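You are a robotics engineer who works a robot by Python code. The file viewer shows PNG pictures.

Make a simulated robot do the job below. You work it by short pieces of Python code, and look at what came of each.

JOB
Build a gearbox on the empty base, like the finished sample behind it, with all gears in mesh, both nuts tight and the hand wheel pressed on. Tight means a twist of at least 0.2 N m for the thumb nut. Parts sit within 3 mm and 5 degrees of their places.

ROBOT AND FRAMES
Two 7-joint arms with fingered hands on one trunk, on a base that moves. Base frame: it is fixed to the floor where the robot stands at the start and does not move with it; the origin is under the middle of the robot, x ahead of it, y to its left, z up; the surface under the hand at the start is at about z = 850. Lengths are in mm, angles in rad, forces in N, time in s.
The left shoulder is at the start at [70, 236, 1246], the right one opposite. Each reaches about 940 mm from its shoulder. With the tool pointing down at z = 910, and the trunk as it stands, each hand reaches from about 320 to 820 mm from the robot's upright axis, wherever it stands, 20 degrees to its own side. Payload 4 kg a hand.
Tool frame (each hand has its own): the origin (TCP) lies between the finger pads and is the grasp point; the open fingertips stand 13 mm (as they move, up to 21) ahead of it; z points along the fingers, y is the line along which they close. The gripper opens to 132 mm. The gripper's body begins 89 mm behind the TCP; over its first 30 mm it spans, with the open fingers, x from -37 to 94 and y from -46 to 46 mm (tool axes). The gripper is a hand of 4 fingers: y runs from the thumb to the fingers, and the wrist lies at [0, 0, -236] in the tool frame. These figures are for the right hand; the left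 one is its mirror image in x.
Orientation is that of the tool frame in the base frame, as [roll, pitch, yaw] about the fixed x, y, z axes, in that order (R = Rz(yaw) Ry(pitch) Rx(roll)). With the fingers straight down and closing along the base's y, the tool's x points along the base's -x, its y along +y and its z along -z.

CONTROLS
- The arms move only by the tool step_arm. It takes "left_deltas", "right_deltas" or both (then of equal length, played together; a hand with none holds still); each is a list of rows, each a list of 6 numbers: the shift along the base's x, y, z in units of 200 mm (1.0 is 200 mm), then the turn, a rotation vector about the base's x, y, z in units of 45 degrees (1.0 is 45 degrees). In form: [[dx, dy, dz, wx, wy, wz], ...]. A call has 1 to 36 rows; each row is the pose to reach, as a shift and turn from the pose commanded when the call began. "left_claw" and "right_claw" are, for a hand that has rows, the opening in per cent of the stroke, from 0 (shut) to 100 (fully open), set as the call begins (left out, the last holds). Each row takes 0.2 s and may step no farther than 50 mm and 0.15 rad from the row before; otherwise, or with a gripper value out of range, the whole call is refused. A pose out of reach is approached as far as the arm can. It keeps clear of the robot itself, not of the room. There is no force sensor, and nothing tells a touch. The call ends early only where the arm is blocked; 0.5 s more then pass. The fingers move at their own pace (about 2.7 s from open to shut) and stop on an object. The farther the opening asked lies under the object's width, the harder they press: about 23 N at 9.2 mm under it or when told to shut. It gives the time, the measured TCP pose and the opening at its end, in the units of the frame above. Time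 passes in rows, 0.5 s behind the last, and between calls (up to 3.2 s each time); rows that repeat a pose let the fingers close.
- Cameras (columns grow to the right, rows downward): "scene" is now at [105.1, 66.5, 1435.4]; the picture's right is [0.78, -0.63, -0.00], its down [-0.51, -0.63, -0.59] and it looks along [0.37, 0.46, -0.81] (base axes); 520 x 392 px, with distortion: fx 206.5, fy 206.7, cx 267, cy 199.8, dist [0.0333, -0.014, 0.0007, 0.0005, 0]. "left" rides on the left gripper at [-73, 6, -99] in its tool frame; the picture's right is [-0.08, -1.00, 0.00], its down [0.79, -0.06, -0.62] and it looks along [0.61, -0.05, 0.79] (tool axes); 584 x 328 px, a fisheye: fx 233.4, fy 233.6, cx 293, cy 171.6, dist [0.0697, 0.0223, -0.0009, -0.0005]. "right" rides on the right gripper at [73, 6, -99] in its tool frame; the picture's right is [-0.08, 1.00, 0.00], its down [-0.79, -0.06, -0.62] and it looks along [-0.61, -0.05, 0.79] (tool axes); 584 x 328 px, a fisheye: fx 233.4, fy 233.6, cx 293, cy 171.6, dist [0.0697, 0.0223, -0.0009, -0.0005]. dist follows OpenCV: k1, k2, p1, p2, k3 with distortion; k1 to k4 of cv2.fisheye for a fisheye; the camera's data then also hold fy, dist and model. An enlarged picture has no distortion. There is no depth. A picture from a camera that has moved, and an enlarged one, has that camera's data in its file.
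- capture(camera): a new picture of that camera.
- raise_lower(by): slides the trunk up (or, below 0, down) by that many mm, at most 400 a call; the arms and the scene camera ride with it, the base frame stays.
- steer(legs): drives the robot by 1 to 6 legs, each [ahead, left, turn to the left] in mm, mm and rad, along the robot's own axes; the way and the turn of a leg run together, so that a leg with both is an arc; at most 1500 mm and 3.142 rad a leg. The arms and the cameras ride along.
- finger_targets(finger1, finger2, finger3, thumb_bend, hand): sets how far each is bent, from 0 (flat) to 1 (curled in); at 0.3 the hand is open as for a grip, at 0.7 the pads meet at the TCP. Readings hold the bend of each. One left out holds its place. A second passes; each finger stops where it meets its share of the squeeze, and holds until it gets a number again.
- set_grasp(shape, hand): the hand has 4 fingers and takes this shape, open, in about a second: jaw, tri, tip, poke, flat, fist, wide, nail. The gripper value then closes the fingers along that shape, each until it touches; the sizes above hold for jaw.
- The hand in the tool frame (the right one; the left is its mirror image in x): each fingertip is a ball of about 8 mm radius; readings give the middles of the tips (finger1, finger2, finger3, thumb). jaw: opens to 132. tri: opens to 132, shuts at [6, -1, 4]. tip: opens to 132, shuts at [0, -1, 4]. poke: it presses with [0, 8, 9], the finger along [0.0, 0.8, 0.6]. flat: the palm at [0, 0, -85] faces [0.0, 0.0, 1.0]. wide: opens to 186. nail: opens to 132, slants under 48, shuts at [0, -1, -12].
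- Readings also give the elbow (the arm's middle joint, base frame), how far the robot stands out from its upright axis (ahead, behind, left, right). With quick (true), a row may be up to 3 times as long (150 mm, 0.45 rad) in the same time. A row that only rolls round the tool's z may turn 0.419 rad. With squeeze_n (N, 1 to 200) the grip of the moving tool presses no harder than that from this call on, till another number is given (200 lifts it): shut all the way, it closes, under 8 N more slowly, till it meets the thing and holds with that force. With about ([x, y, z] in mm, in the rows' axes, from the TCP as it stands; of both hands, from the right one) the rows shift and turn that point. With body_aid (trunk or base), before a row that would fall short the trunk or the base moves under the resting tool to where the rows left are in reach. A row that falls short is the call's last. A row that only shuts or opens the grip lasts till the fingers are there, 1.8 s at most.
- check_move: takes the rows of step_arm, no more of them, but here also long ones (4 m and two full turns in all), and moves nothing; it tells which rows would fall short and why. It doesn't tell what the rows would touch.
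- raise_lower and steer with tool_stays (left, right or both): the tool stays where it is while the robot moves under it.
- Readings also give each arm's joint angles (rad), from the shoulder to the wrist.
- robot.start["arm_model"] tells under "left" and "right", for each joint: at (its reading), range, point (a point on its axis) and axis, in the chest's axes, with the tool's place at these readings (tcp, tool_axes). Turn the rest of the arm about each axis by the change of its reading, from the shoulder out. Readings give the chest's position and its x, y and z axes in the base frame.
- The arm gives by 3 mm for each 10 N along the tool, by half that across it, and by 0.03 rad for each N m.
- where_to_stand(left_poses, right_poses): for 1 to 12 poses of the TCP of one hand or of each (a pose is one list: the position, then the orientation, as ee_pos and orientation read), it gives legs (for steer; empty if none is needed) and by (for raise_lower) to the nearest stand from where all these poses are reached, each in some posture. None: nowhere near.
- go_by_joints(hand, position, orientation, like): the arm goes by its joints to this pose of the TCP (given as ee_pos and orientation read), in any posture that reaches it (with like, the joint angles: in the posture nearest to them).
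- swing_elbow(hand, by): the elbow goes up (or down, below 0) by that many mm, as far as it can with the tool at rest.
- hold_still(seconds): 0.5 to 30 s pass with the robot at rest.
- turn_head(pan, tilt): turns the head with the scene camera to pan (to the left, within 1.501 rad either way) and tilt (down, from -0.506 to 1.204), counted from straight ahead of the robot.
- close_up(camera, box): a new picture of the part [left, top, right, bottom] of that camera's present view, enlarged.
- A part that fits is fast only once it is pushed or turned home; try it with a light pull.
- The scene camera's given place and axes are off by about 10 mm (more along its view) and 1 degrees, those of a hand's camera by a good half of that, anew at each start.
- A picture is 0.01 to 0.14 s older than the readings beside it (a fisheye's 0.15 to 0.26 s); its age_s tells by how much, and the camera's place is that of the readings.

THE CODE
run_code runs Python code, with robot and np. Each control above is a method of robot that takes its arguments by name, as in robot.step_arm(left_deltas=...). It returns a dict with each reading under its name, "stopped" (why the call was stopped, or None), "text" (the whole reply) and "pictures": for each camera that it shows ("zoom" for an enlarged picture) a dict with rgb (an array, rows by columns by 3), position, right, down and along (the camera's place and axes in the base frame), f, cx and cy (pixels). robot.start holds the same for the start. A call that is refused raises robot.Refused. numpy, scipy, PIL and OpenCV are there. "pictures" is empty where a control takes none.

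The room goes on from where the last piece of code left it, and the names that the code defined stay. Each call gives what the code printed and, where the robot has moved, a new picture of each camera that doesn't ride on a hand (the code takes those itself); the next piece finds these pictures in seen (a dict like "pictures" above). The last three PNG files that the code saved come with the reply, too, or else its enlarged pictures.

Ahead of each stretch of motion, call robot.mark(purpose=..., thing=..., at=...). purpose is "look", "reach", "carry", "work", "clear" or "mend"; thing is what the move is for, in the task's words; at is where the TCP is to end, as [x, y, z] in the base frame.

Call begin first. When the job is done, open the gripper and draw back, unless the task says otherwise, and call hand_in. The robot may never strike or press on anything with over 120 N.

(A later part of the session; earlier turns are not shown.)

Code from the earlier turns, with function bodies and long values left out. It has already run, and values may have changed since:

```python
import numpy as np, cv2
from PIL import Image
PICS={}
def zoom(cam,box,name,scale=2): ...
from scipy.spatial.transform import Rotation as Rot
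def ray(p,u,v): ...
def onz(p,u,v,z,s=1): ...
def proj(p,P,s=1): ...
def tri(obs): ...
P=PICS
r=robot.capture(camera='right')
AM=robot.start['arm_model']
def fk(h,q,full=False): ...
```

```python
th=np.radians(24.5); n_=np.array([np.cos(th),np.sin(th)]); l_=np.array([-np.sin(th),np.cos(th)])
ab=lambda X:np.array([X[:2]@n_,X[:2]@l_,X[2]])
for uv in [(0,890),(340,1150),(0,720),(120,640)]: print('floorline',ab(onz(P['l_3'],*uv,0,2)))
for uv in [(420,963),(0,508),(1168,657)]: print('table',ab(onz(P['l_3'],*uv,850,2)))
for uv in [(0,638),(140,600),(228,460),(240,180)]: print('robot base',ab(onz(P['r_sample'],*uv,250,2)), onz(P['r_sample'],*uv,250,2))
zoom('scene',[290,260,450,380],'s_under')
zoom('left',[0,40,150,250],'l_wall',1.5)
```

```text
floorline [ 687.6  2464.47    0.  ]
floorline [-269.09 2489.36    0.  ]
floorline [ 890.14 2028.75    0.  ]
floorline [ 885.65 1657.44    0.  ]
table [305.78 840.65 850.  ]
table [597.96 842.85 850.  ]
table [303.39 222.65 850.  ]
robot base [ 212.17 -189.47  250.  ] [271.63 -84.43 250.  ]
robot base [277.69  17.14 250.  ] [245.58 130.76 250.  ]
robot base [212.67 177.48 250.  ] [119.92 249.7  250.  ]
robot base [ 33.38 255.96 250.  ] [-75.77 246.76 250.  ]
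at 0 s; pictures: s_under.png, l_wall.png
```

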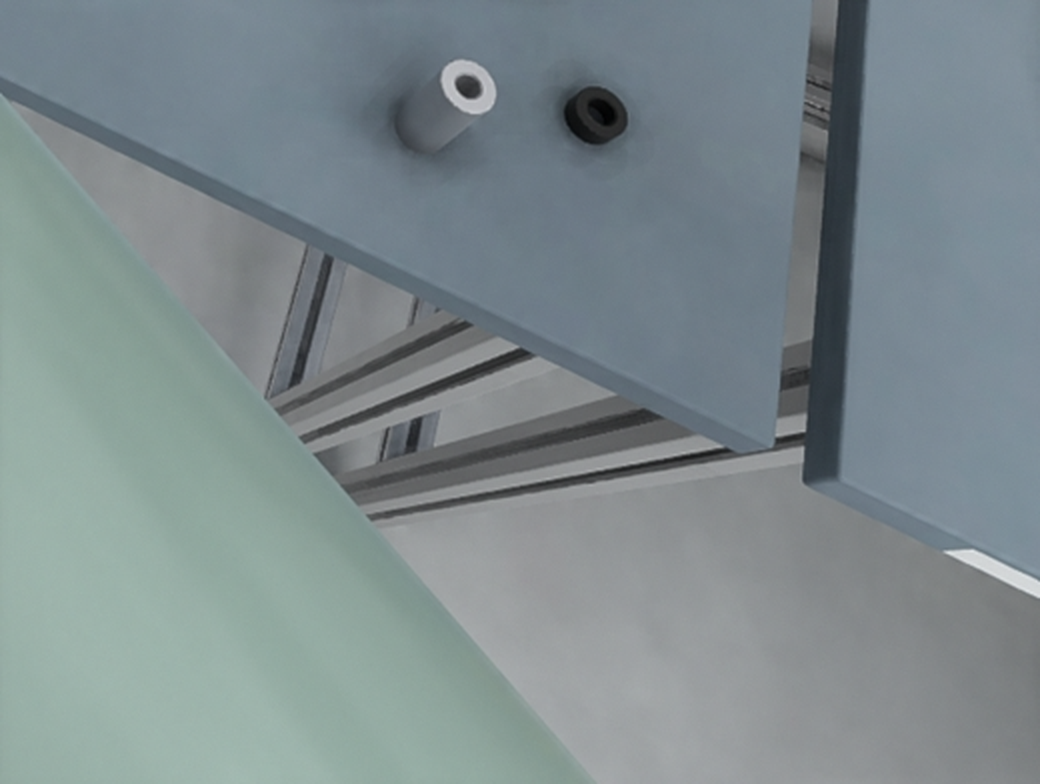

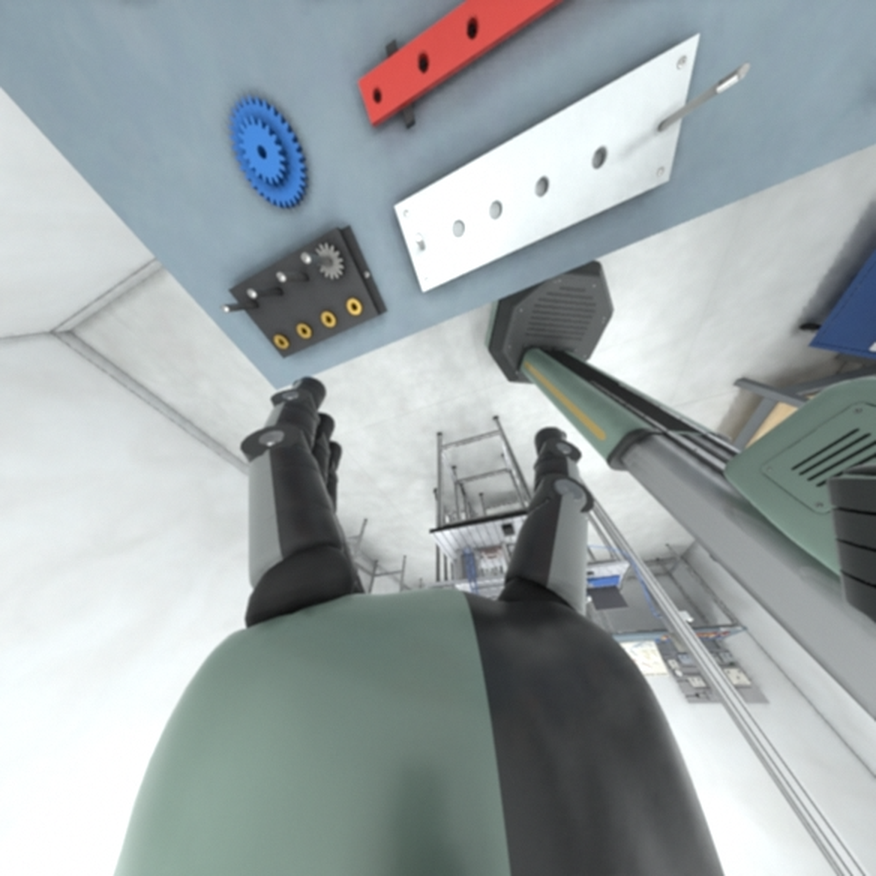

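```python
from scipy.optimize import least_squares
def Rdown(psi): return Rot.from_euler('xyz',[np.pi,0,psi]).as_matrix()
def ik_all(h,T,A,n=60,seed=0):
    rng=np.random.default_rng(seed); rg=np.array(AM[h]['range']); out=[]
    for k in range(n):
        q=rng.uniform(rg[:,0],rg[:,1])
        for it in range(80):
            t,a,pts,axs=fk(h,q,True)
            e=np.r_[(T-t)/300,Rot.from_matrix(A@a.T).as_rotvec()]
            if np.linalg.norm(e)<1e-4: break
            J=np.vstack([np.cross(axs,t-pts).T/300,axs.T])
            dq=J.T@np.linalg.solve(J@J.T+1e-3*np.eye(6),e); dq*=min(1,0.5/np.abs(dq).max())
            q=np.clip(q+dq,rg[:,0],rg[:,1])
        else: continue
        out.append((q,pts[3],np.minimum(q-rg[:,0],rg[:,1]-q)[:6].min()))
    return out
for dz in [0,120]:
  print('trunk',dz)
  for h,name,xy,z in [('left','bush1',(368,440),885),('left','bush4',(368,283),885),('left','h1',(400,91),875),('left','h4',(400,-91),875),('left','blue',(540,294),875),('left','orange',(735,345),875),('right','yel',(718,-271),875),('right','sp',(400,-481),865),('right','h1',(400,91),960),('right','studR',(400,-150),950)]:
    T=np.array([xy[0],xy[1],z-1246.7-dz]); s=ik_all(h,T,Rdown(np.pi/2),25)
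    if not s: print(h,name,'none'); continue
    s.sort(key=lambda x:-x[2]); E=np.array([x[1] for x in s])
    print(h,name,len(s),'best',s[0][0],s[0][1],round(s[0][2],2),'elbow z range',E[:,2].min().round(),E[:,2].max().round())
```

```text
trunk 0
left bush1 10 best [-0.49  2.05 -0.03  2.14 -0.88  0.08  2.28] [170.16 541.41 128.3 ] 0.38 elbow z range -12.0 216.0
left bush4 6 best [-0.89  2.33  0.46  2.34 -0.86 -0.02  2.82] [277.17 476.65 136.66] 0.18 elbow z range 3.0 191.0
left h1 none
left h4 1 best [ 1.9  -0.17 -2.11  1.75 -0.93  0.23 -2.81] [391.84 149.64  96.84] 0.24 elbow z range 97.0 97.0
left blue 8 best [ 1.82  0.76 -2.15  1.67 -1.15  0.14  2.45] [332.23 454.7   50.61] 0.31 elbow z range 51.0 134.0
left orange 3 best [ 1.04  0.15  0.09  0.63 -0.07 -1.68 -0.11] [ 379.77  287.55 -144.19] 0.32 elbow z range -144.0 -47.0
right yel 8 best [ 1.16 -0.04 -0.05  0.42  1.09 -1.6  -1.03] [ 397.66 -220.16 -109.94] 0.36 elbow z range -183.0 5.0
right sp 8 best [ 1.62 -0.17  1.85  1.9   1.3  -0.04  2.99] [ 414.73 -210.05    8.83] 0.16 elbow z range -31.0 191.0
right h1 2 best [ 1.97 -0.08 -1.89  1.78 -1.15  0.32 -2.85] [ 388.   -179.59  123.94] 0.32 elbow z range 52.0 124.0
right studR none
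trunk 120
left bush1 8 best [ 0.88  1.38 -1.35  1.9  -1.16 -0.26  2.02] [144.66 569.13 -53.98] 0.3 elbow z range -331.0 113.0
left bush4 5 best [-0.19  0.27 -0.14  2.13  0.64 -1.97 -0.4 ] [  34.11  321.83 -334.96] 0.04 elbow z range -335.0 35.0
left h1 none
left h4 2 best [ 1.54 -0.17 -2.14  1.53 -1.01 -0.01 -3.  ] [404.12 147.64 -26.82] 0.23 elbow z range -27.0 27.0
left blue 7 best [ 0.27  0.08  0.03  1.58  0.24 -1.86 -0.28] [ 189.87  261.83 -324.45] 0.15 elbow z range -324.0 37.0
left orange none
right yel 4 best [ 0.96  0.02  0.04  0.47  0.19 -1.43 -0.23] [ 369.78 -244.52 -173.14] 0.42 elbow z range -173.0 -116.0
right sp 6 best [ 1.04  1.33 -1.55  1.7  -1.1  -0.18  1.9 ] [ 165.9  -567.12  -56.9 ] 0.37 elbow z range -155.0 9.0
right h1 1 best [ 1.88 -0.23 -2.21  1.71 -0.83  0.21 -2.79] [ 389.3  -133.52   84.05] 0.17 elbow z range 84.0 84.0
right studR none
at 0 s; pictures: none, as the robot has not moved
```

```python
def ik_free7(h,T,A,n=60,seed=0):
    sv=AM[h]['range'][6]; AM[h]['range'][6]=[-9,9]
    try: s=ik_all(h,T,A,n,seed)
    finally: AM[h]['range'][6]=sv
    return s
wrap=lambda a:(a+np.pi)%(2*np.pi)-np.pi
for dz in [0]:
  for h,name,xy,z in [('left','bush1',(368,440),885),('left','bush4',(368,283),885),('left','h1',(400,91),875),('left','h4',(400,-91),875),('left','blue',(540,294),875),('right','h4',(400,-91),875),('right','yel',(718,-271),875),('right','sp',(400,-481),865),('right','h1',(400,91),960),('right','studR',(400,-150),950)]:
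    T=np.array([xy[0],xy[1],z-1246.7-dz]); s=ik_free7(h,T,Rdown(np.pi),40)
    s=[x for x in s if x[2]>0.05]; s.sort(key=lambda x:x[1][2]); print(h,name)
    for q,e,m in s[::max(1,len(s)//5)]:
        sg=1 if h=='left' else -1
        print('    ',q[:6],'elbow',e.round(),'marg %.2f'%m,'psi at j7=0: %.0f'%np.degrees(wrap(np.pi-sg*q[6])))
```

```text
left bush1
     [ 1.9   1.48 -2.09  2.09 -1.39 -0.07] elbow [128. 577.   6.] marg 0.08 psi at j7=0: -34
     [ 2.    1.47 -2.2   2.1  -1.38 -0.06] elbow [128. 577.   9.] marg 0.09 psi at j7=0: -34
     [-0.63  1.77  0.33  2.11 -1.23 -0.01] elbow [138. 572.  48.] marg 0.24 psi at j7=0: -36
     [-0.61  1.78  0.31  2.11 -1.21 -0.01] elbow [138. 571.  51.] marg 0.25 psi at j7=0: -36
     [ 1.77 -0.24  1.95  2.11  1.19 -0.  ] elbow [407. 181.  57.] marg 0.17 psi at j7=0: -75
     [ 1.87 -0.19  2.06  2.13  1.06  0.04] elbow [402. 195.  90.] marg 0.21 psi at j7=0: -73
     [-0.5   2.16 -0.11  2.15 -0.74  0.11] elbow [186. 523. 154.] marg 0.37 psi at j7=0: -43
     [2.26 0.14 2.49 2.16 0.41 0.16] elbow [345. 301. 200.] marg 0.08 psi at j7=0: -63
     [2.27 0.15 2.49 2.16 0.4  0.16] elbow [343. 304. 202.] marg 0.07 psi at j7=0: -62
left bush4
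     [ 1.67  1.11 -1.88  2.31 -1.37 -0.11] elbow [249. 531.  11.] marg 0.09 psi at j7=0: -68
     [ 1.86  1.07 -2.12  2.32 -1.26 -0.09] elbow [254. 525.  41.] marg 0.20 psi at j7=0: -68
     [-0.89  2.32  0.47  2.33 -0.87 -0.02] elbow [277. 478. 135.] marg 0.18 psi at j7=0: -72
     [-0.85  2.39  0.39  2.34 -0.78 -0.01] elbow [282. 462. 153.] marg 0.18 psi at j7=0: -72
left h1
     [ 1.66  0.46 -1.88  2.1  -1.3  -0.06] elbow [391. 361.  21.] marg 0.17 psi at j7=0: -93
     [ 1.68  0.45 -1.91  2.1  -1.27 -0.05] elbow [391. 359.  28.] marg 0.20 psi at j7=0: -93
     [ 1.85  0.39 -2.11  2.12 -1.07  0.01] elbow [391. 339.  77.] marg 0.39 psi at j7=0: -95
left h4
     [ 1.8  -0.12 -2.    1.73 -1.09  0.16] elbow [403. 165.  66.] marg 0.29 psi at j7=0: -105
     [ 1.88 -0.16 -2.09  1.75 -0.96  0.21] elbow [394. 153.  91.] marg 0.25 psi at j7=0: -108
     [ 1.91 -0.17 -2.11  1.75 -0.92  0.23] elbow [391. 149.  98.] marg 0.23 psi at j7=0: -109
left blue
     [ 1.58  0.83 -1.77  1.62 -1.37 -0.  ] elbow [325. 468.  -2.] marg 0.09 psi at j7=0: -46
     [ 1.7   0.8  -1.96  1.64 -1.27  0.07] elbow [328. 463.  24.] marg 0.20 psi at j7=0: -48
     [ 1.8   0.77 -2.12  1.66 -1.17  0.13] elbow [332. 456.  46.] marg 0.29 psi at j7=0: -50
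right h4
     [ 2.01  0.26 -2.31  2.13 -0.84  0.07] elbow [ 385. -306.  126.] marg 0.26 psi at j7=0: -81
right yel
     [ 0.92  0.04  0.03  0.88  0.01 -1.8 ] elbow [ 362. -253. -185.] marg 0.21 psi at j7=0: 87
     [ 1.    0.02 -0.14  0.72  0.74 -1.77] elbow [ 376. -241. -161.] marg 0.24 psi at j7=0: 52
     [ 1.15  0.14  0.09  0.43 -1.09 -1.61] elbow [ 394. -288. -111.] marg 0.38 psi at j7=0: 143
     [ 1.54  0.05 -2.51  0.31 -1.15  0.87] elbow [ 414. -236.  -33.] marg 0.06 psi at j7=0: -153
     [ 1.56  0.06 -2.5   0.35 -1.13  0.85] elbow [ 415. -241.  -28.] marg 0.07 psi at j7=0: -152
     [ 1.57  0.07 -2.5   0.37 -1.12  0.84] elbow [ 415. -243.  -26.] marg 0.07 psi at j7=0: -151
right sp
     [ 1.27  1.44 -1.45  1.88 -1.41 -0.09] elbow [ 140. -578.  -19.] marg 0.06 psi at j7=0: -155
     [ 1.64  1.44 -1.87  1.89 -1.35 -0.06] elbow [ 143. -578.   -4.] marg 0.11 psi at j7=0: -155
     [-0.95  1.77  0.63  1.91 -1.22 -0.  ] elbow [ 152. -575.   29.] marg 0.20 psi at j7=0: -153
     [ 1.82 -0.09  2.07  1.93  1.04  0.08] elbow [ 408. -235.   73.] marg 0.32 psi at j7=0: -103
     [-0.64  2.03  0.08  1.95 -0.88  0.13] elbow [ 185. -548.  105.] marg 0.51 psi at j7=0: -146
right h1
     [ 1.84 -0.05 -1.76  1.75 -1.32  0.23] elbow [ 401. -188.   87.] marg 0.15 psi at j7=0: -76
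     [ 1.97 -0.08 -1.89  1.78 -1.14  0.32] elbow [ 388. -179.  124.] marg 0.32 psi at j7=0: -73
     [ 2.07 -0.12 -2.    1.8  -0.99  0.38] elbow [ 372. -169.  154.] marg 0.28 psi at j7=0: -70
right studR
     [ 2.14  0.53 -2.21  2.26 -1.02  0.19] elbow [ 339. -393.  154.] marg 0.25 psi at j7=0: -87
at 0 s; pictures: none, as the robot has not moved
```

```python
def show(r):
    for k in ['stopped','time','left_ee_pos','left_orientation','left_finger_gap','left_joint angles','left_elbow','right_ee_pos','right_orientation','right_finger_gap','right_joint angles','right_elbow','robot x, y, heading','chest position']:
        if k in r: print(k,r[k])
d=20*n_+303*l_; t=0.428
v=np.array([[np.cos(t/2),np.sin(t/2)],[-np.sin(t/2),np.cos(t/2)]])@d/(np.sin(t/2)/(t/2)); print(d,v)
robot.mark(purpose='reach',thing='empty base and parts',at=[407.5,60.5,1161])
r=robot.steer(legs=[[float(v[0]),float(v[1]),t]],tool_stays='right'); print(r['text'])
r=robot.turn_head(pan=0.0,tilt=0.98); print(r['text'])
```

```text
[-107.45  284.01] [-45.03 302.66]
time: 5.4
left_ee_pos: [-177.6, 753.7, 1173.5]
left_orientation: [-3.139, -0.002, -2.805]
left_finger_gap: 131.7
left_shape: jaw
left_bend: [0.3, 0.3, 0.3, 0.3]
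left_fingertips: [[-22.7, 73.2, 4.9], [-0.6, 73.5, 5.7], [23.1, 74.1, 4.9], [0.0, -76.2, 4.2]]
left_joint angles: [2.374, 0.199, 0.935, 2.246, 1.257, 0.829, -2.85]
left_elbow: [94.2, 620.5, 1499.6]
right_ee_pos: [405.7, 63.7, 1161.4]
right_orientation: [-3.14, 0.002, -3.123]
right_finger_gap: 132.0
right_shape: jaw
right_bend: [0.3, 0.3, 0.3, 0.3]
right_fingertips: [[22.5, 74.5, 4.6], [-0.4, 73.6, 5.9], [-23.0, 74.4, 4.8], [0.2, -75.5, 3.7]]
right_joint angles: [2.929, 0.782, -2.536, 2.176, -1.265, 0.763, 1.384]
right_elbow: [227.5, -176.0, 1495.8]
trunk travel left (down, up): [-725.0, 215.0]
robot x, y, heading: [-72.1, 217.8, 0.333]
stands out: [457.0, 288.0, 626.0, 549.0]
chest position: [-68.1, 215.2, 1245.3]
chest axes: [[0.9436, 0.3312, -0.0018], [-0.3312, 0.9436, -0.0001], [0.0016, 0.0007, 1.0]]
head pan, tilt: [0.892, 0.935]
cut short: leg 1
time: 7.0
left_ee_pos: [-177.4, 753.9, 1173.4]
left_orientation: [-3.139, -0.002, -2.803]
left_finger_gap: 131.7
left_shape: jaw
left_bend: [0.3, 0.3, 0.3, 0.3]
left_fingertips: [[-22.7, 73.2, 4.9], [-0.6, 73.5, 5.7], [23.1, 74.1, 4.9], [0.0, -76.2, 4.2]]
left_joint angles: [2.374, 0.201, 0.935, 2.246, 1.257, 0.829, -2.85]
left_elbow: [94.2, 620.5, 1499.6]
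right_ee_pos: [405.9, 63.9, 1161.3]
right_orientation: [-3.14, 0.002, -3.123]
right_finger_gap: 132.0
right_shape: jaw
right_bend: [0.3, 0.3, 0.3, 0.3]
right_fingertips: [[22.5, 74.5, 4.6], [-0.4, 73.6, 5.9], [-23.0, 74.4, 4.8], [0.2, -75.5, 3.7]]
right_joint angles: [2.929, 0.782, -2.536, 2.176, -1.265, 0.763, 1.384]
right_elbow: [226.1, -172.9, 1494.5]
trunk travel left (down, up): [-725.0, 215.0]
robot x, y, heading: [-72.1, 217.8, 0.333]
stands out: [457.0, 288.0, 626.0, 549.0]
chest position: [-68.0, 215.3, 1245.3]
chest axes: [[0.9436, 0.3312, -0.002], [-0.3312, 0.9436, -0.0002], [0.0018, 0.0008, 1.0]]
head pan, tilt: [0.0, 0.981]
at 7 s; pictures: scene
```

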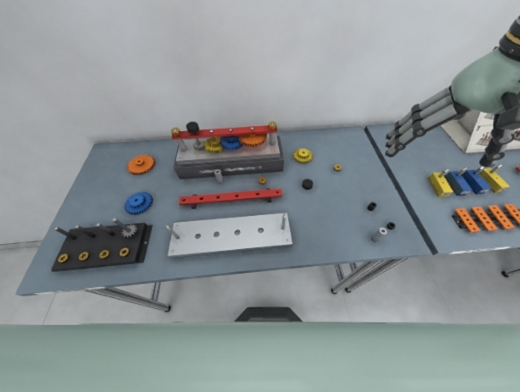

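```python
LAST=r
def cu(cam,box):
    return robot.close_up(camera=cam, box=[int(round(b)) for b in box])['pictures']['zoom']
def save(name,img,scale=1):
    im=Image.fromarray(np.ascontiguousarray(img))
    if scale!=1: im=im.resize((int(im.width*scale),int(im.height*scale)),Image.LANCZOS)
    im.save(name+'.png')
def mosaic(cam,region,f,bw,bh):
    tiles=[]
    xs=np.linspace(region[0],region[2]-bw,max(1,int(np.ceil((region[2]-region[0]-bw)/(bw*0.85)))+1))
    ys=np.linspace(region[1],region[3]-bh,max(1,int(np.ceil((region[3]-region[1]-bh)/(bh*0.85)))+1))
    for y in ys:
        for x in xs: tiles.append(cu(cam,[x,y,x+bw,y+bh]))
    lo=np.min([[-t['cx']/t['f'],-t['cy']/t['f']] for t in tiles],0); hi=np.max([[(t['rgb'].shape[1]-t['cx'])/t['f'],(t['rgb'].shape[0]-t['cy'])/t['f']] for t in tiles],0)
    W,H=((hi-lo)*f).astype(int); cx,cy=-lo*f
    acc=np.zeros((H,W,3));wt=np.zeros((H,W))
    for t in tiles:
        s=f/t['f']; M=np.array([[s,0,cx-s*t['cx']],[0,s,cy-s*t['cy']]]); h,w=t['rgb'].shape[:2]
        m=np.minimum.outer(np.minimum(np.arange(h),np.arange(h)[::-1]),np.minimum(np.arange(w),np.arange(w)[::-1])).astype(float)**2
        mw=cv2.warpAffine(m,M,(W,H)); acc+=cv2.warpAffine(t['rgb'].astype(float),M,(W,H),flags=cv2.INTER_CUBIC,borderMode=cv2.BORDER_REPLICATE)*mw[...,None]; wt+=mw
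    p={k:v for k,v in tiles[0].items() if k!='rgb'}; p.update(f=f,cx=cx,cy=cy,rgb=np.clip(acc/np.maximum(wt,1e-6)[...,None],0,255).astype(np.uint8)); return p
SA=mosaic('scene',[45,112,410,280],1240,86,65); print(SA['rgb'].shape,{k:v for k,v in SA.items() if k!='rgb'})
PICS['SA']=SA
save('a1',SA['rgb'][:,:1150]); save('a2',SA['rgb'][:,1050:])
```

```text
(1002, 2164, 3) {'position': array([  54.1,  258.9, 1431.9]), 'right': array([ 0.33, -0.94,  0.  ]), 'down': array([-0.78, -0.28, -0.56]), 'along': array([ 0.52,  0.18, -0.83]), 'f': 1240, 'cx': np.float64(1313.5193405199748), 'cy': np.float64(524.253415355117), 'age_s': 0.041}
at 7 s; pictures: a1.png, a2.png
```

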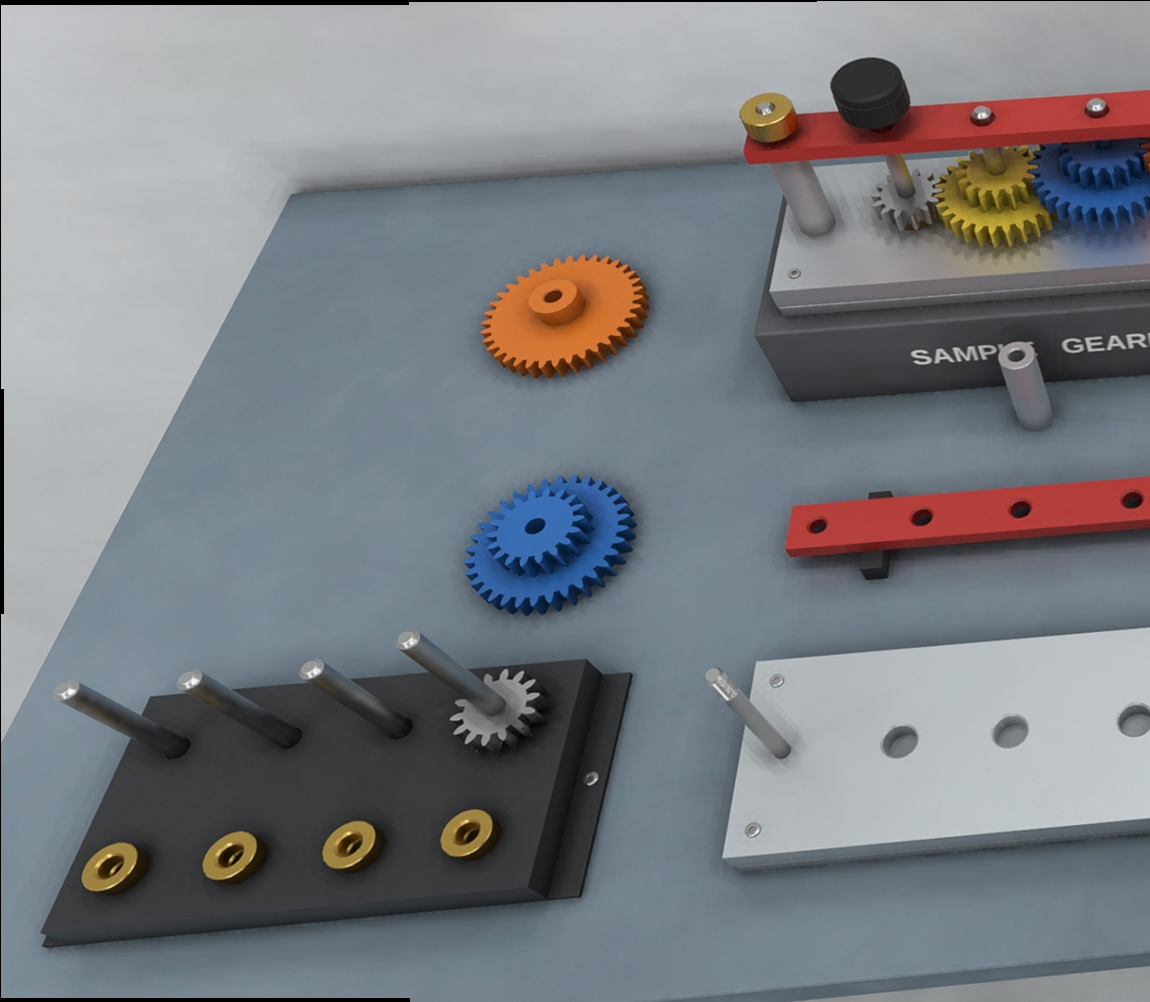

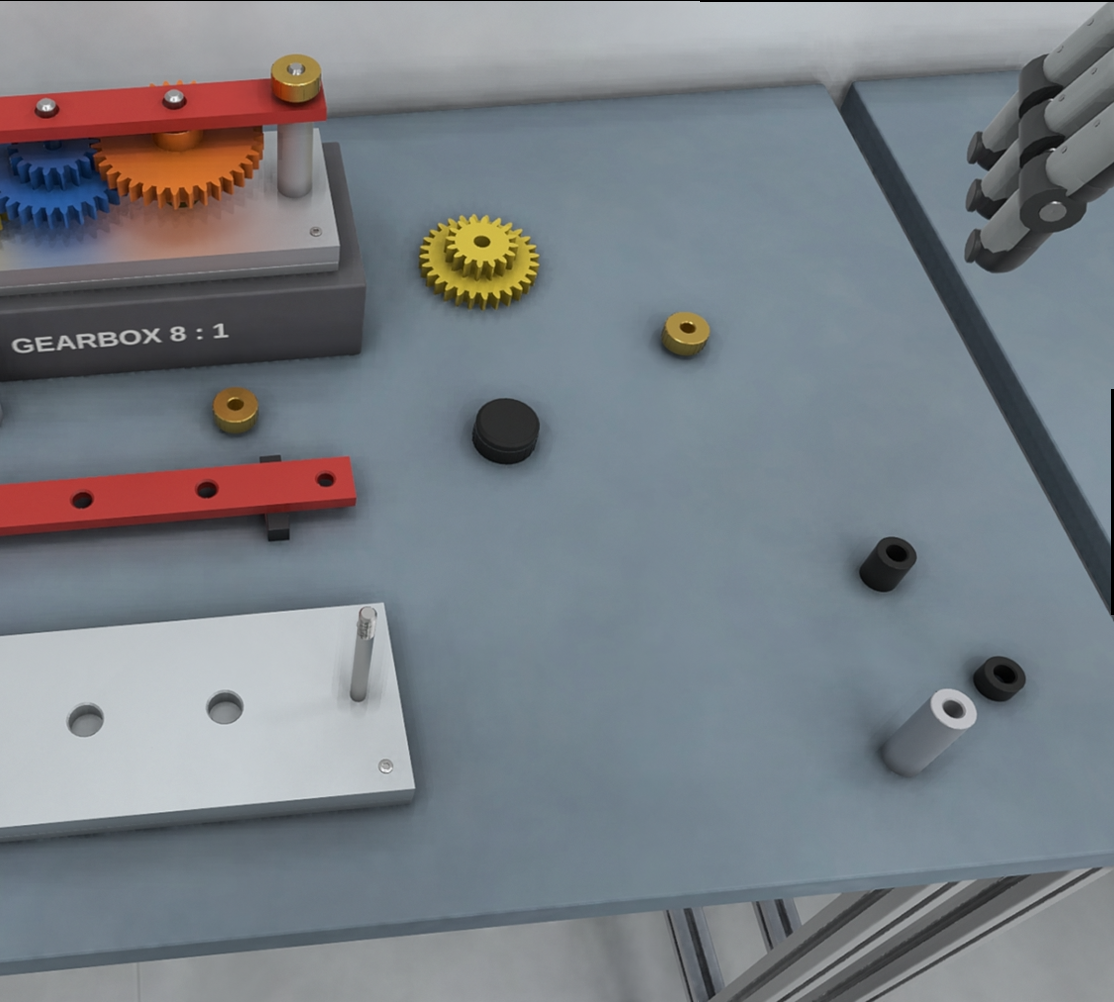

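```python
F=dict(orange=(553,296,870),blue=(535,526,870),b1=(112,866,875),b2=(232,855,875),b3=(351,844,875),b4=(468,832,875),h1=(899,741,864),h2=(1009,731,864),h3=(1135,720,864),h4=(1050+224,707,864),studL=(783,750,864),studR=(1050+358,696,864),
 yel=(1050+481,241,870),nutA=(1050+687,327,862),nutB=(1050+235,404,862),wheel=(1050+506,422,868),spT=(1050+896,552,870),spS=(1050+1003,674,860),postA=(1050+953,709,900),postB=(1017,354,900),brL=(817,525,866),brR=(1050+325,479,866))
for k,(u,v,z) in F.items(): X=onz(SA,u,v,z); print(k,X,ab(X))
```

```text
orange [411.9 885.  870. ] [741.81 634.51 870.  ]
blue [266.2  782.32 870.  ] [566.66 601.49 870.  ]
b1 [ 46.24 836.68 875.  ] [389.04 742.17 875.  ]
b2 [ 68.38 789.1  875.  ] [389.46 689.69 875.  ]
b3 [ 90.6  741.48 875.  ] [389.93 637.15 875.  ]
b4 [113.13 694.57 875.  ] [390.97 585.12 875.  ]
h1 [222.58 534.59 864.  ] [424.23 394.15 864.  ]
h2 [245.35 485.88 864.  ] [424.75 340.39 864.  ]
h3 [271.48 429.4  864.  ] [425.11 278.16 864.  ]
h4 [301.08 366.56 864.  ] [425.98 208.69 864.  ]
studL [199.51 585.9  864.  ] [424.51 450.41 864.  ]
studR [329.16 304.95 864.  ] [425.99 140.99 864.  ]
yel [660.57 323.73 870.  ] [735.34  20.64 870.  ]
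nutA [637.88 186.44 862.  ] [657.76 -94.87 862.  ]
nutB [487.77 429.01 862.  ] [621.76 188.11 862.  ]
wheel [522.63 274.72 868.  ] [589.49  33.25 868.  ]
spT [503.46  56.81 870.  ] [ 481.69 -157.08  870.  ]
spS [452.75  -3.37 860.  ] [ 410.59 -190.81  860.  ]
postA [397.85  36.76 900.  ] [ 377.27 -131.54  900.  ]
postB [442.66 573.71 900.  ] [640.72 338.49 900.  ]
brL [319.53 640.62 866.  ] [556.42 450.43 866.  ]
brR [450.6  361.46 866.  ] [559.92 142.05 866.  ]
at 7 s; pictures: none, as the robot has not moved
```

```python
robot.mark(purpose='reach',thing='empty base and parts',at=[385,174,1161])
r=robot.steer(legs=[[-8,74.5,0.095]]); print(r['text']); LAST=r
SB=mosaic('scene',[70,112,430,280],1240,86,65); PICS['SB']=SB; print(SB['rgb'].shape,{k:v for k,v in SB.items() if k!='rgb'})
save('a1',SB['rgb'][:,:1150]); save('a2',SB['rgb'][:,1000:])
```

```text
time: 8.6
left_ee_pos: [-263.7, 810.1, 1173.8]
left_orientation: [-3.137, 0.0, -2.71]
left_finger_gap: 131.7
left_shape: jaw
left_bend: [0.3, 0.3, 0.3, 0.3]
left_fingertips: [[-22.7, 73.2, 4.9], [-0.6, 73.5, 5.7], [23.1, 74.1, 4.9], [0.0, -76.2, 4.2]]
left_joint angles: [2.375, 0.201, 0.935, 2.246, 1.257, 0.829, -2.848]
left_elbow: [20.4, 704.8, 1496.2]
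right_ee_pos: [383.2, 178.4, 1162.5]
right_orientation: [-3.137, 0.006, -3.03]
right_finger_gap: 132.0
right_shape: jaw
right_bend: [0.3, 0.3, 0.3, 0.3]
right_fingertips: [[22.5, 74.5, 4.6], [-0.4, 73.6, 5.9], [-23.0, 74.4, 4.8], [0.2, -75.5, 3.7]]
right_joint angles: [2.929, 0.78, -2.536, 2.176, -1.265, 0.763, 1.384]
right_elbow: [225.1, -80.9, 1492.7]
trunk travel left (down, up): [-725.0, 215.0]
robot x, y, heading: [-106.1, 282.1, 0.433]
stands out: [457.0, 288.0, 628.0, 546.0]
chest position: [-104.5, 283.8, 1245.5]
chest axes: [[0.9089, 0.417, -0.0016], [-0.417, 0.9089, -0.0019], [0.0007, 0.0024, 1.0]]
head pan, tilt: [0.0, 0.981]
(1003, 2135, 3) {'position': array([  12.7,  339. , 1432. ]), 'right': array([ 0.42, -0.91,  0.  ]), 'down': array([-0.76, -0.35, -0.56]), 'along': array([ 0.51,  0.23, -0.83]), 'f': 1240, 'cx': np.float64(1167.4709533662262), 'cy': np.float64(524.4856822908334), 'age_s': 0.019}
at 9 s; pictures: scene, a1.png, a2.png
```

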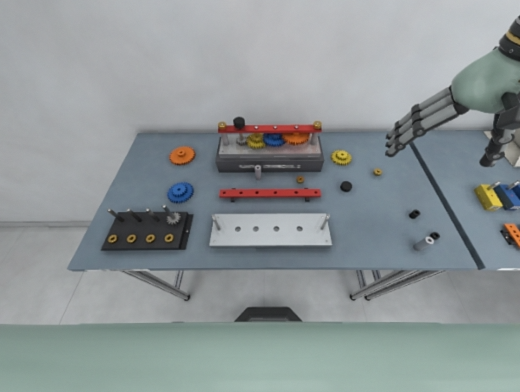

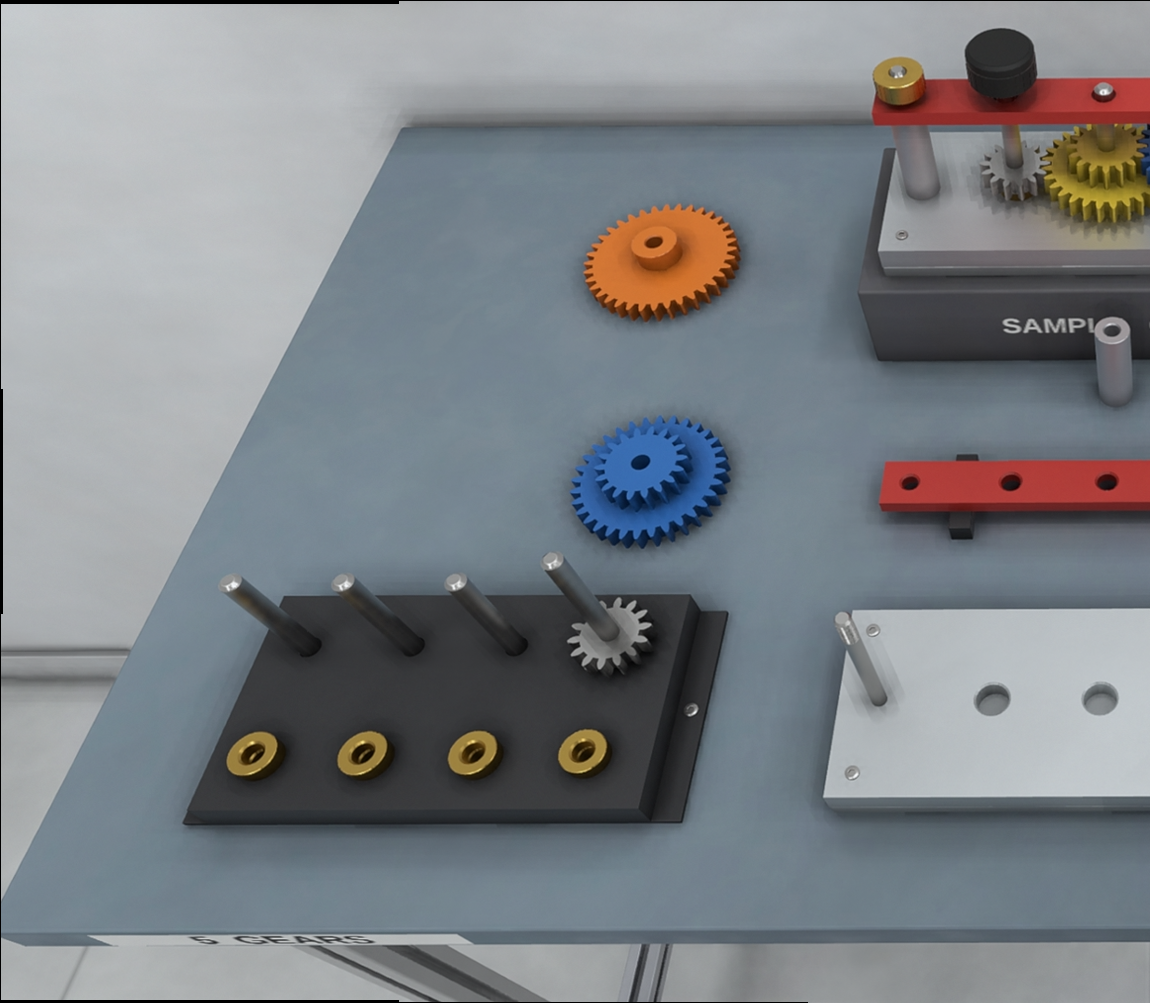

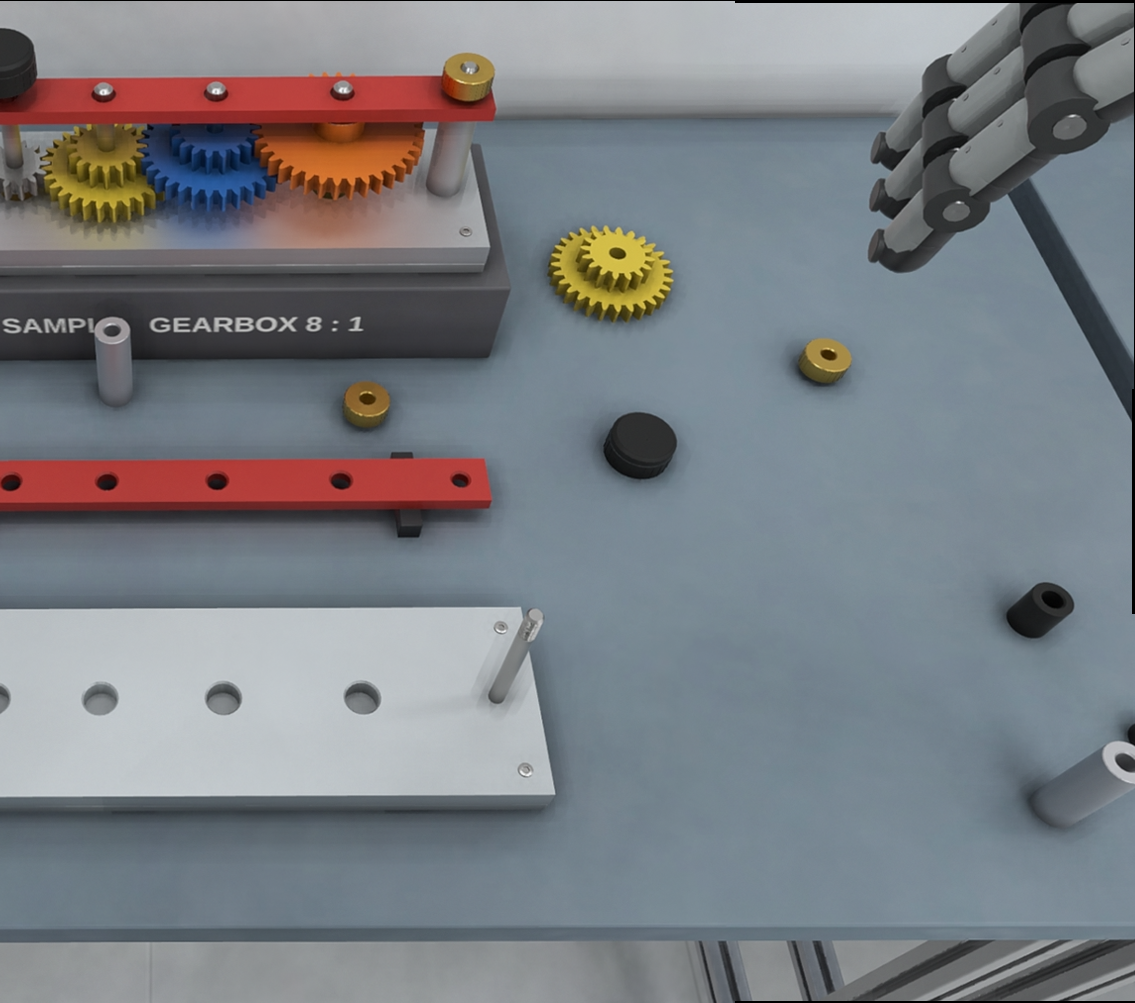

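```python
zoom('scene',[375,105,445,165],'f1',1.8)
zoom('right',[380,85,470,175],'f2',1.5)
zoom('right',[135,140,215,220],'f3',1.5)
```

```text
at 9 s; pictures: f1.png, f2.png, f3.png
```

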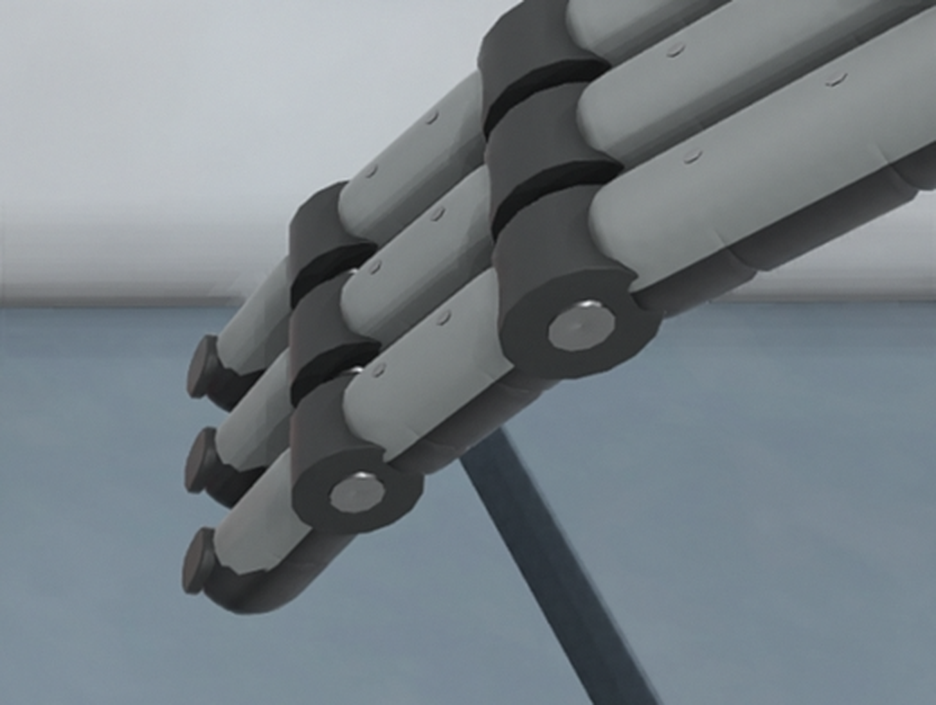

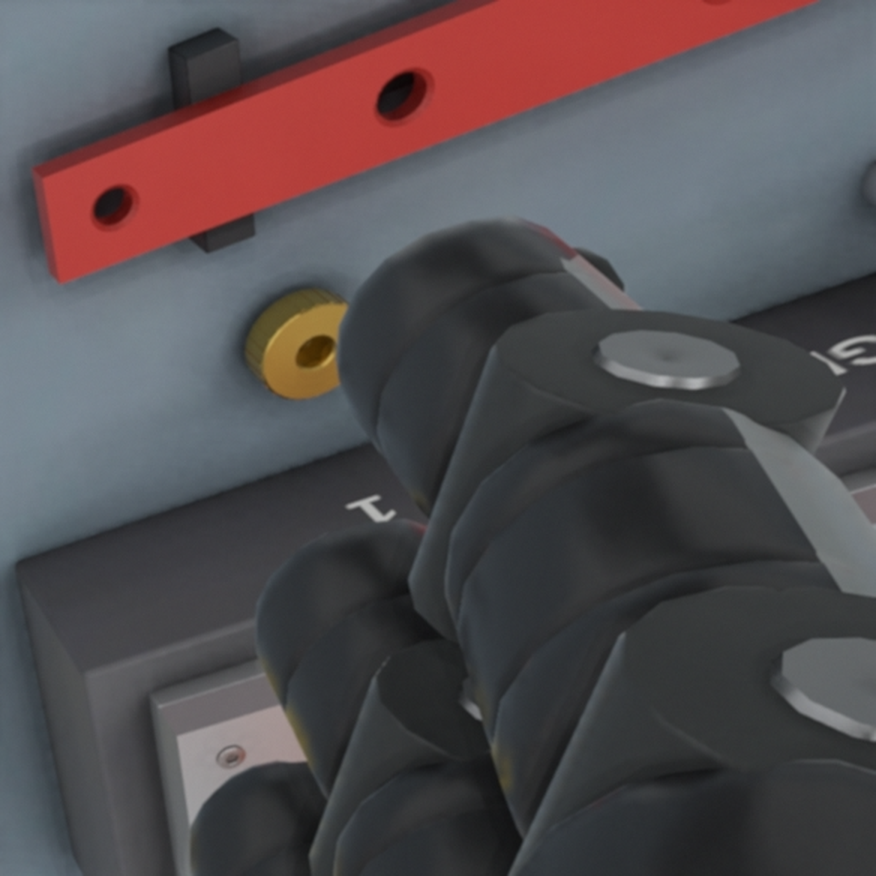

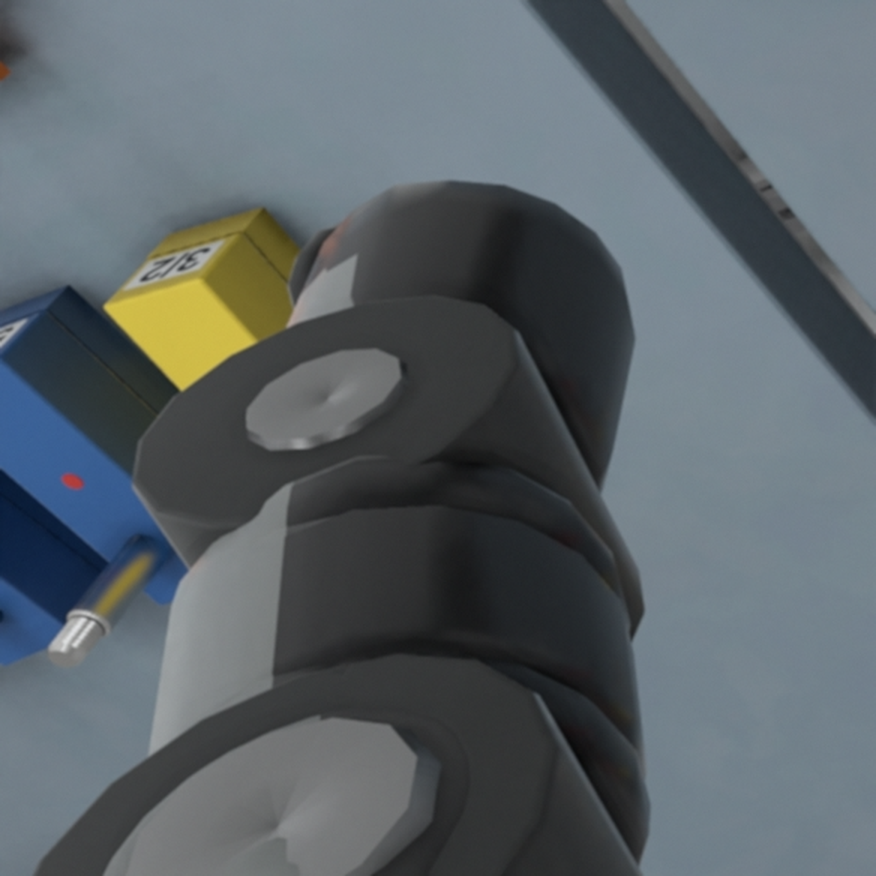

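```python
TH=np.radians(24.7); RW=Rot.from_euler('z',TH).as_matrix()
toB=lambda X:RW@np.array(X,float); toW=lambda X:RW.T@np.array(X,float)
def picW(p):
    q=dict(p)
    for k in ['position','right','down','along']: q[k]=toW(p[k])
    return q
def pose(h,r=None):
    r=r or LAST
    return toW(r[h+'_ee_pos']), RW.T@Rot.from_euler('xyz',r[h+'_orientation']).as_matrix()
Rd=lambda deg:Rdown(np.radians(deg))
def chest(T,A,r=None):
    r=r or LAST; C=np.array(r['chest axes']).T
    return C.T@(toB(T)-np.array(r['chest position'])), C.T@RW@A
def mark(purpose,thing,at): robot.mark(purpose=purpose,thing=thing,at=[round(float(x),1) for x in toB(at)])
def st(r,hs=('left','right')):
    if r.get('stopped'): print('STOPPED',r['stopped'])
    extra=[l for l in r['text'].split('\n') if l.split(':')[0] not in r]
    if extra: print(extra)
    for h in hs:
        T,A=pose(h,r); e=Rot.from_matrix(A@Rd(0).T).as_euler('xyz',degrees=True)
        print(f"t={r['time']} {h} T={T} rxyz={e} gap={r[h+'_finger_gap']} q={r[h+'_joint angles']}")
T=np.array([385,585,1000.]); A=Rd(0)
s=ik_all('left',*chest(T,A),60); s=[x for x in s if x[0][2]<-1.5 and x[0][0]>1]; s.sort(key=lambda x:-x[2])
for x in s[:4]: print(x)
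```

```text
(array([ 2.16,  1.11, -1.99,  2.42, -1.46,  0.25,  1.27]), array([222.97, 532.55,  90.02]), np.float64(0.004770793586301725))
(array([ 2.15,  1.12, -1.98,  2.42, -1.47,  0.25,  1.27]), array([223.25, 532.78,  88.76]), np.float64(0.0))
(array([ 2.6 ,  0.92, -2.57,  2.43, -1.1 ,  0.29,  1.29]), array([205.55, 498.5 , 180.5 ]), np.float64(0.0))
(array([ 2.15,  1.12, -1.98,  2.42, -1.47,  0.25,  1.27]), array([223.25, 532.78,  88.76]), np.float64(0.0))
at 9 s; pictures: none, as the robot has not moved
```

```python
def ik_near(h,T,A,q0,center=True,iters=150):
    rg=np.array(AM[h]['range']); q=np.array(q0,float)
    for it in range(iters):
        t,a,pts,axs=fk(h,q,True)
        e=np.r_[(T-t)/300,Rot.from_matrix(A@a.T).as_rotvec()]
        J=np.vstack([np.cross(axs,t-pts).T/300,axs.T]); Jp=J.T@np.linalg.inv(J@J.T+1e-5*np.eye(6))
        dq=Jp@e
        if center and it<iters-15:
            g=np.exp(-6*(q-rg[:,0]))-np.exp(-6*(rg[:,1]-q)); g[6]*=0.3
            N=np.linalg.svd(J)[2][-1]; s=N@g/ (np.abs(g).sum()+1e-9); dq=dq+0.08*N*s
        dq*=min(1,0.3/np.abs(dq).max()); q=np.clip(q+dq,rg[:,0],rg[:,1])
    t,a,pts,axs=fk(h,q,True)
    return q,np.linalg.norm(T-t),np.minimum(q-rg[:,0],rg[:,1]-q)[:6].min(),pts[3]
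qB=[1.8,0.6,-2.0,2.0,-1.1,0.0,0.0]
tests=[('left',(385,585,980),0),('left',(385,585,885),0),('left',(440,585,1030),-90),('left',(385,742,885),0),('left',(420,394,1030),-90),('left',(420,208,880),-90),('left',(420,208,1010),-90),('left',(742,634,875),-60),('right',(735,20,875),-120),('right',(420,394,990),-90),('right',(420,141,1010),-90),('right',(410,-190,865),-90)]
for h,T,ps in tests:
    o=[]
    for dz in [0,50,100,150]:
        q,e,m,el=ik_near(h,*chest(np.array(T)-[0,0,dz],Rd(ps)),qB); o.append(f'{m:.2f}/{e:.0f}')
    print(h,T,o,q)
```

```text
left (385, 585, 980) ['0.09/0', '0.12/0', '0.18/0', '0.26/0'] [ 1.71  1.05 -2.15  2.26 -1.17 -0.22  1.14]
left (385, 585, 885) ['0.17/0', '0.25/0', '0.35/0', '0.42/0'] [ 1.34  1.02 -2.    2.05 -1.05 -0.39  0.96]
left (440, 585, 1030) ['0.18/0', '0.21/0', '0.24/0', '0.28/0'] [ 1.91  0.97 -2.19  2.15 -1.19 -0.02 -0.45]
left (385, 742, 885) ['0.06/0', '0.21/0', '0.34/0', '0.47/0'] [ 1.2   1.36 -1.82  1.88 -1.   -0.25  0.45]
left (420, 394, 1030) ['0.29/0', '0.29/0', '0.32/0', '0.37/0'] [ 1.89  0.38 -2.13  2.15 -1.05  0.02  0.12]
left (420, 208, 880) ['0.27/0', '0.27/0', '0.26/0', '0.27/0'] [ 1.39 -0.13 -2.03  1.45 -1.12 -0.13  0.03]
left (420, 208, 1010) ['0.32/0', '0.30/0', '0.28/0', '0.27/0'] [ 1.78 -0.13 -2.02  1.72 -1.07  0.14  0.27]
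left (742, 634, 875) ['0.00/17', '0.00/46', '0.00/91', '0.00/143'] [ 1.32  0.18 -2.57  0.24 -0.08  1.1   0.28]
right (735, 20, 875) ['0.17/0', '0.07/0', '0.00/38', '0.00/111'] [ 1.3   0.05 -2.57  0.23 -0.4   1.04  0.07]
right (420, 394, 990) ['0.30/0', '0.28/0', '0.27/0', '0.26/0'] [ 1.72 -0.14 -2.03  1.68 -1.08  0.1   0.24]
right (420, 141, 1010) ['0.22/0', '0.23/0', '0.27/0', '0.33/0'] [ 1.82  0.58 -2.15  2.18 -1.09 -0.07 -0.05]
right (410, -190, 865) ['0.13/0', '0.27/0', '0.40/0', '0.51/0'] [ 1.16  1.32 -1.8   1.67 -0.95 -0.15 -1.26]
at 9 s; pictures: none, as the robot has not moved
```

```python
def look(cam,Pw,half,name=None,scale=1):
    """enlarged picture round the bench-frame point Pw, half = half width in source pixels"""
    p0=picW(robot.capture(camera=cam)['pictures'][cam]); u,v=proj(p0,Pw); H,W=p0['rgb'].shape[:2]
    hy=half*(H/W if cam=='scene' else 1)
    box=[np.clip(u-half,0,W-2*half),np.clip(v-hy,0,H-2*hy)]; box+= [box[0]+2*half,box[1]+2*hy]
    p=picW(cu(cam,box))
    if name: save(name,p['rgb'],scale)
    return p
VIEWS={}
def addview(name,cam,pics,r=None):
    r=r or LAST
    VIEWS[name]=dict(cam=cam,pics=pics,r={k:v for k,v in r.items() if k not in('pictures','arm_model')})
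addview('SB','scene',[picW(SB)]); 
p=look('scene',[390,610,875],43,'b',2)
RA=mosaic('right',[330,0,584,200],700,110,110); print(RA['rgb'].shape)
addview('RA','right',[picW(RA)])
save('a1',RA['rgb'],min(1,1400/max(RA['rgb'].shape)))
```

```text
(1658, 1641, 3)
at 9 s; pictures: b.png, a1.png
```

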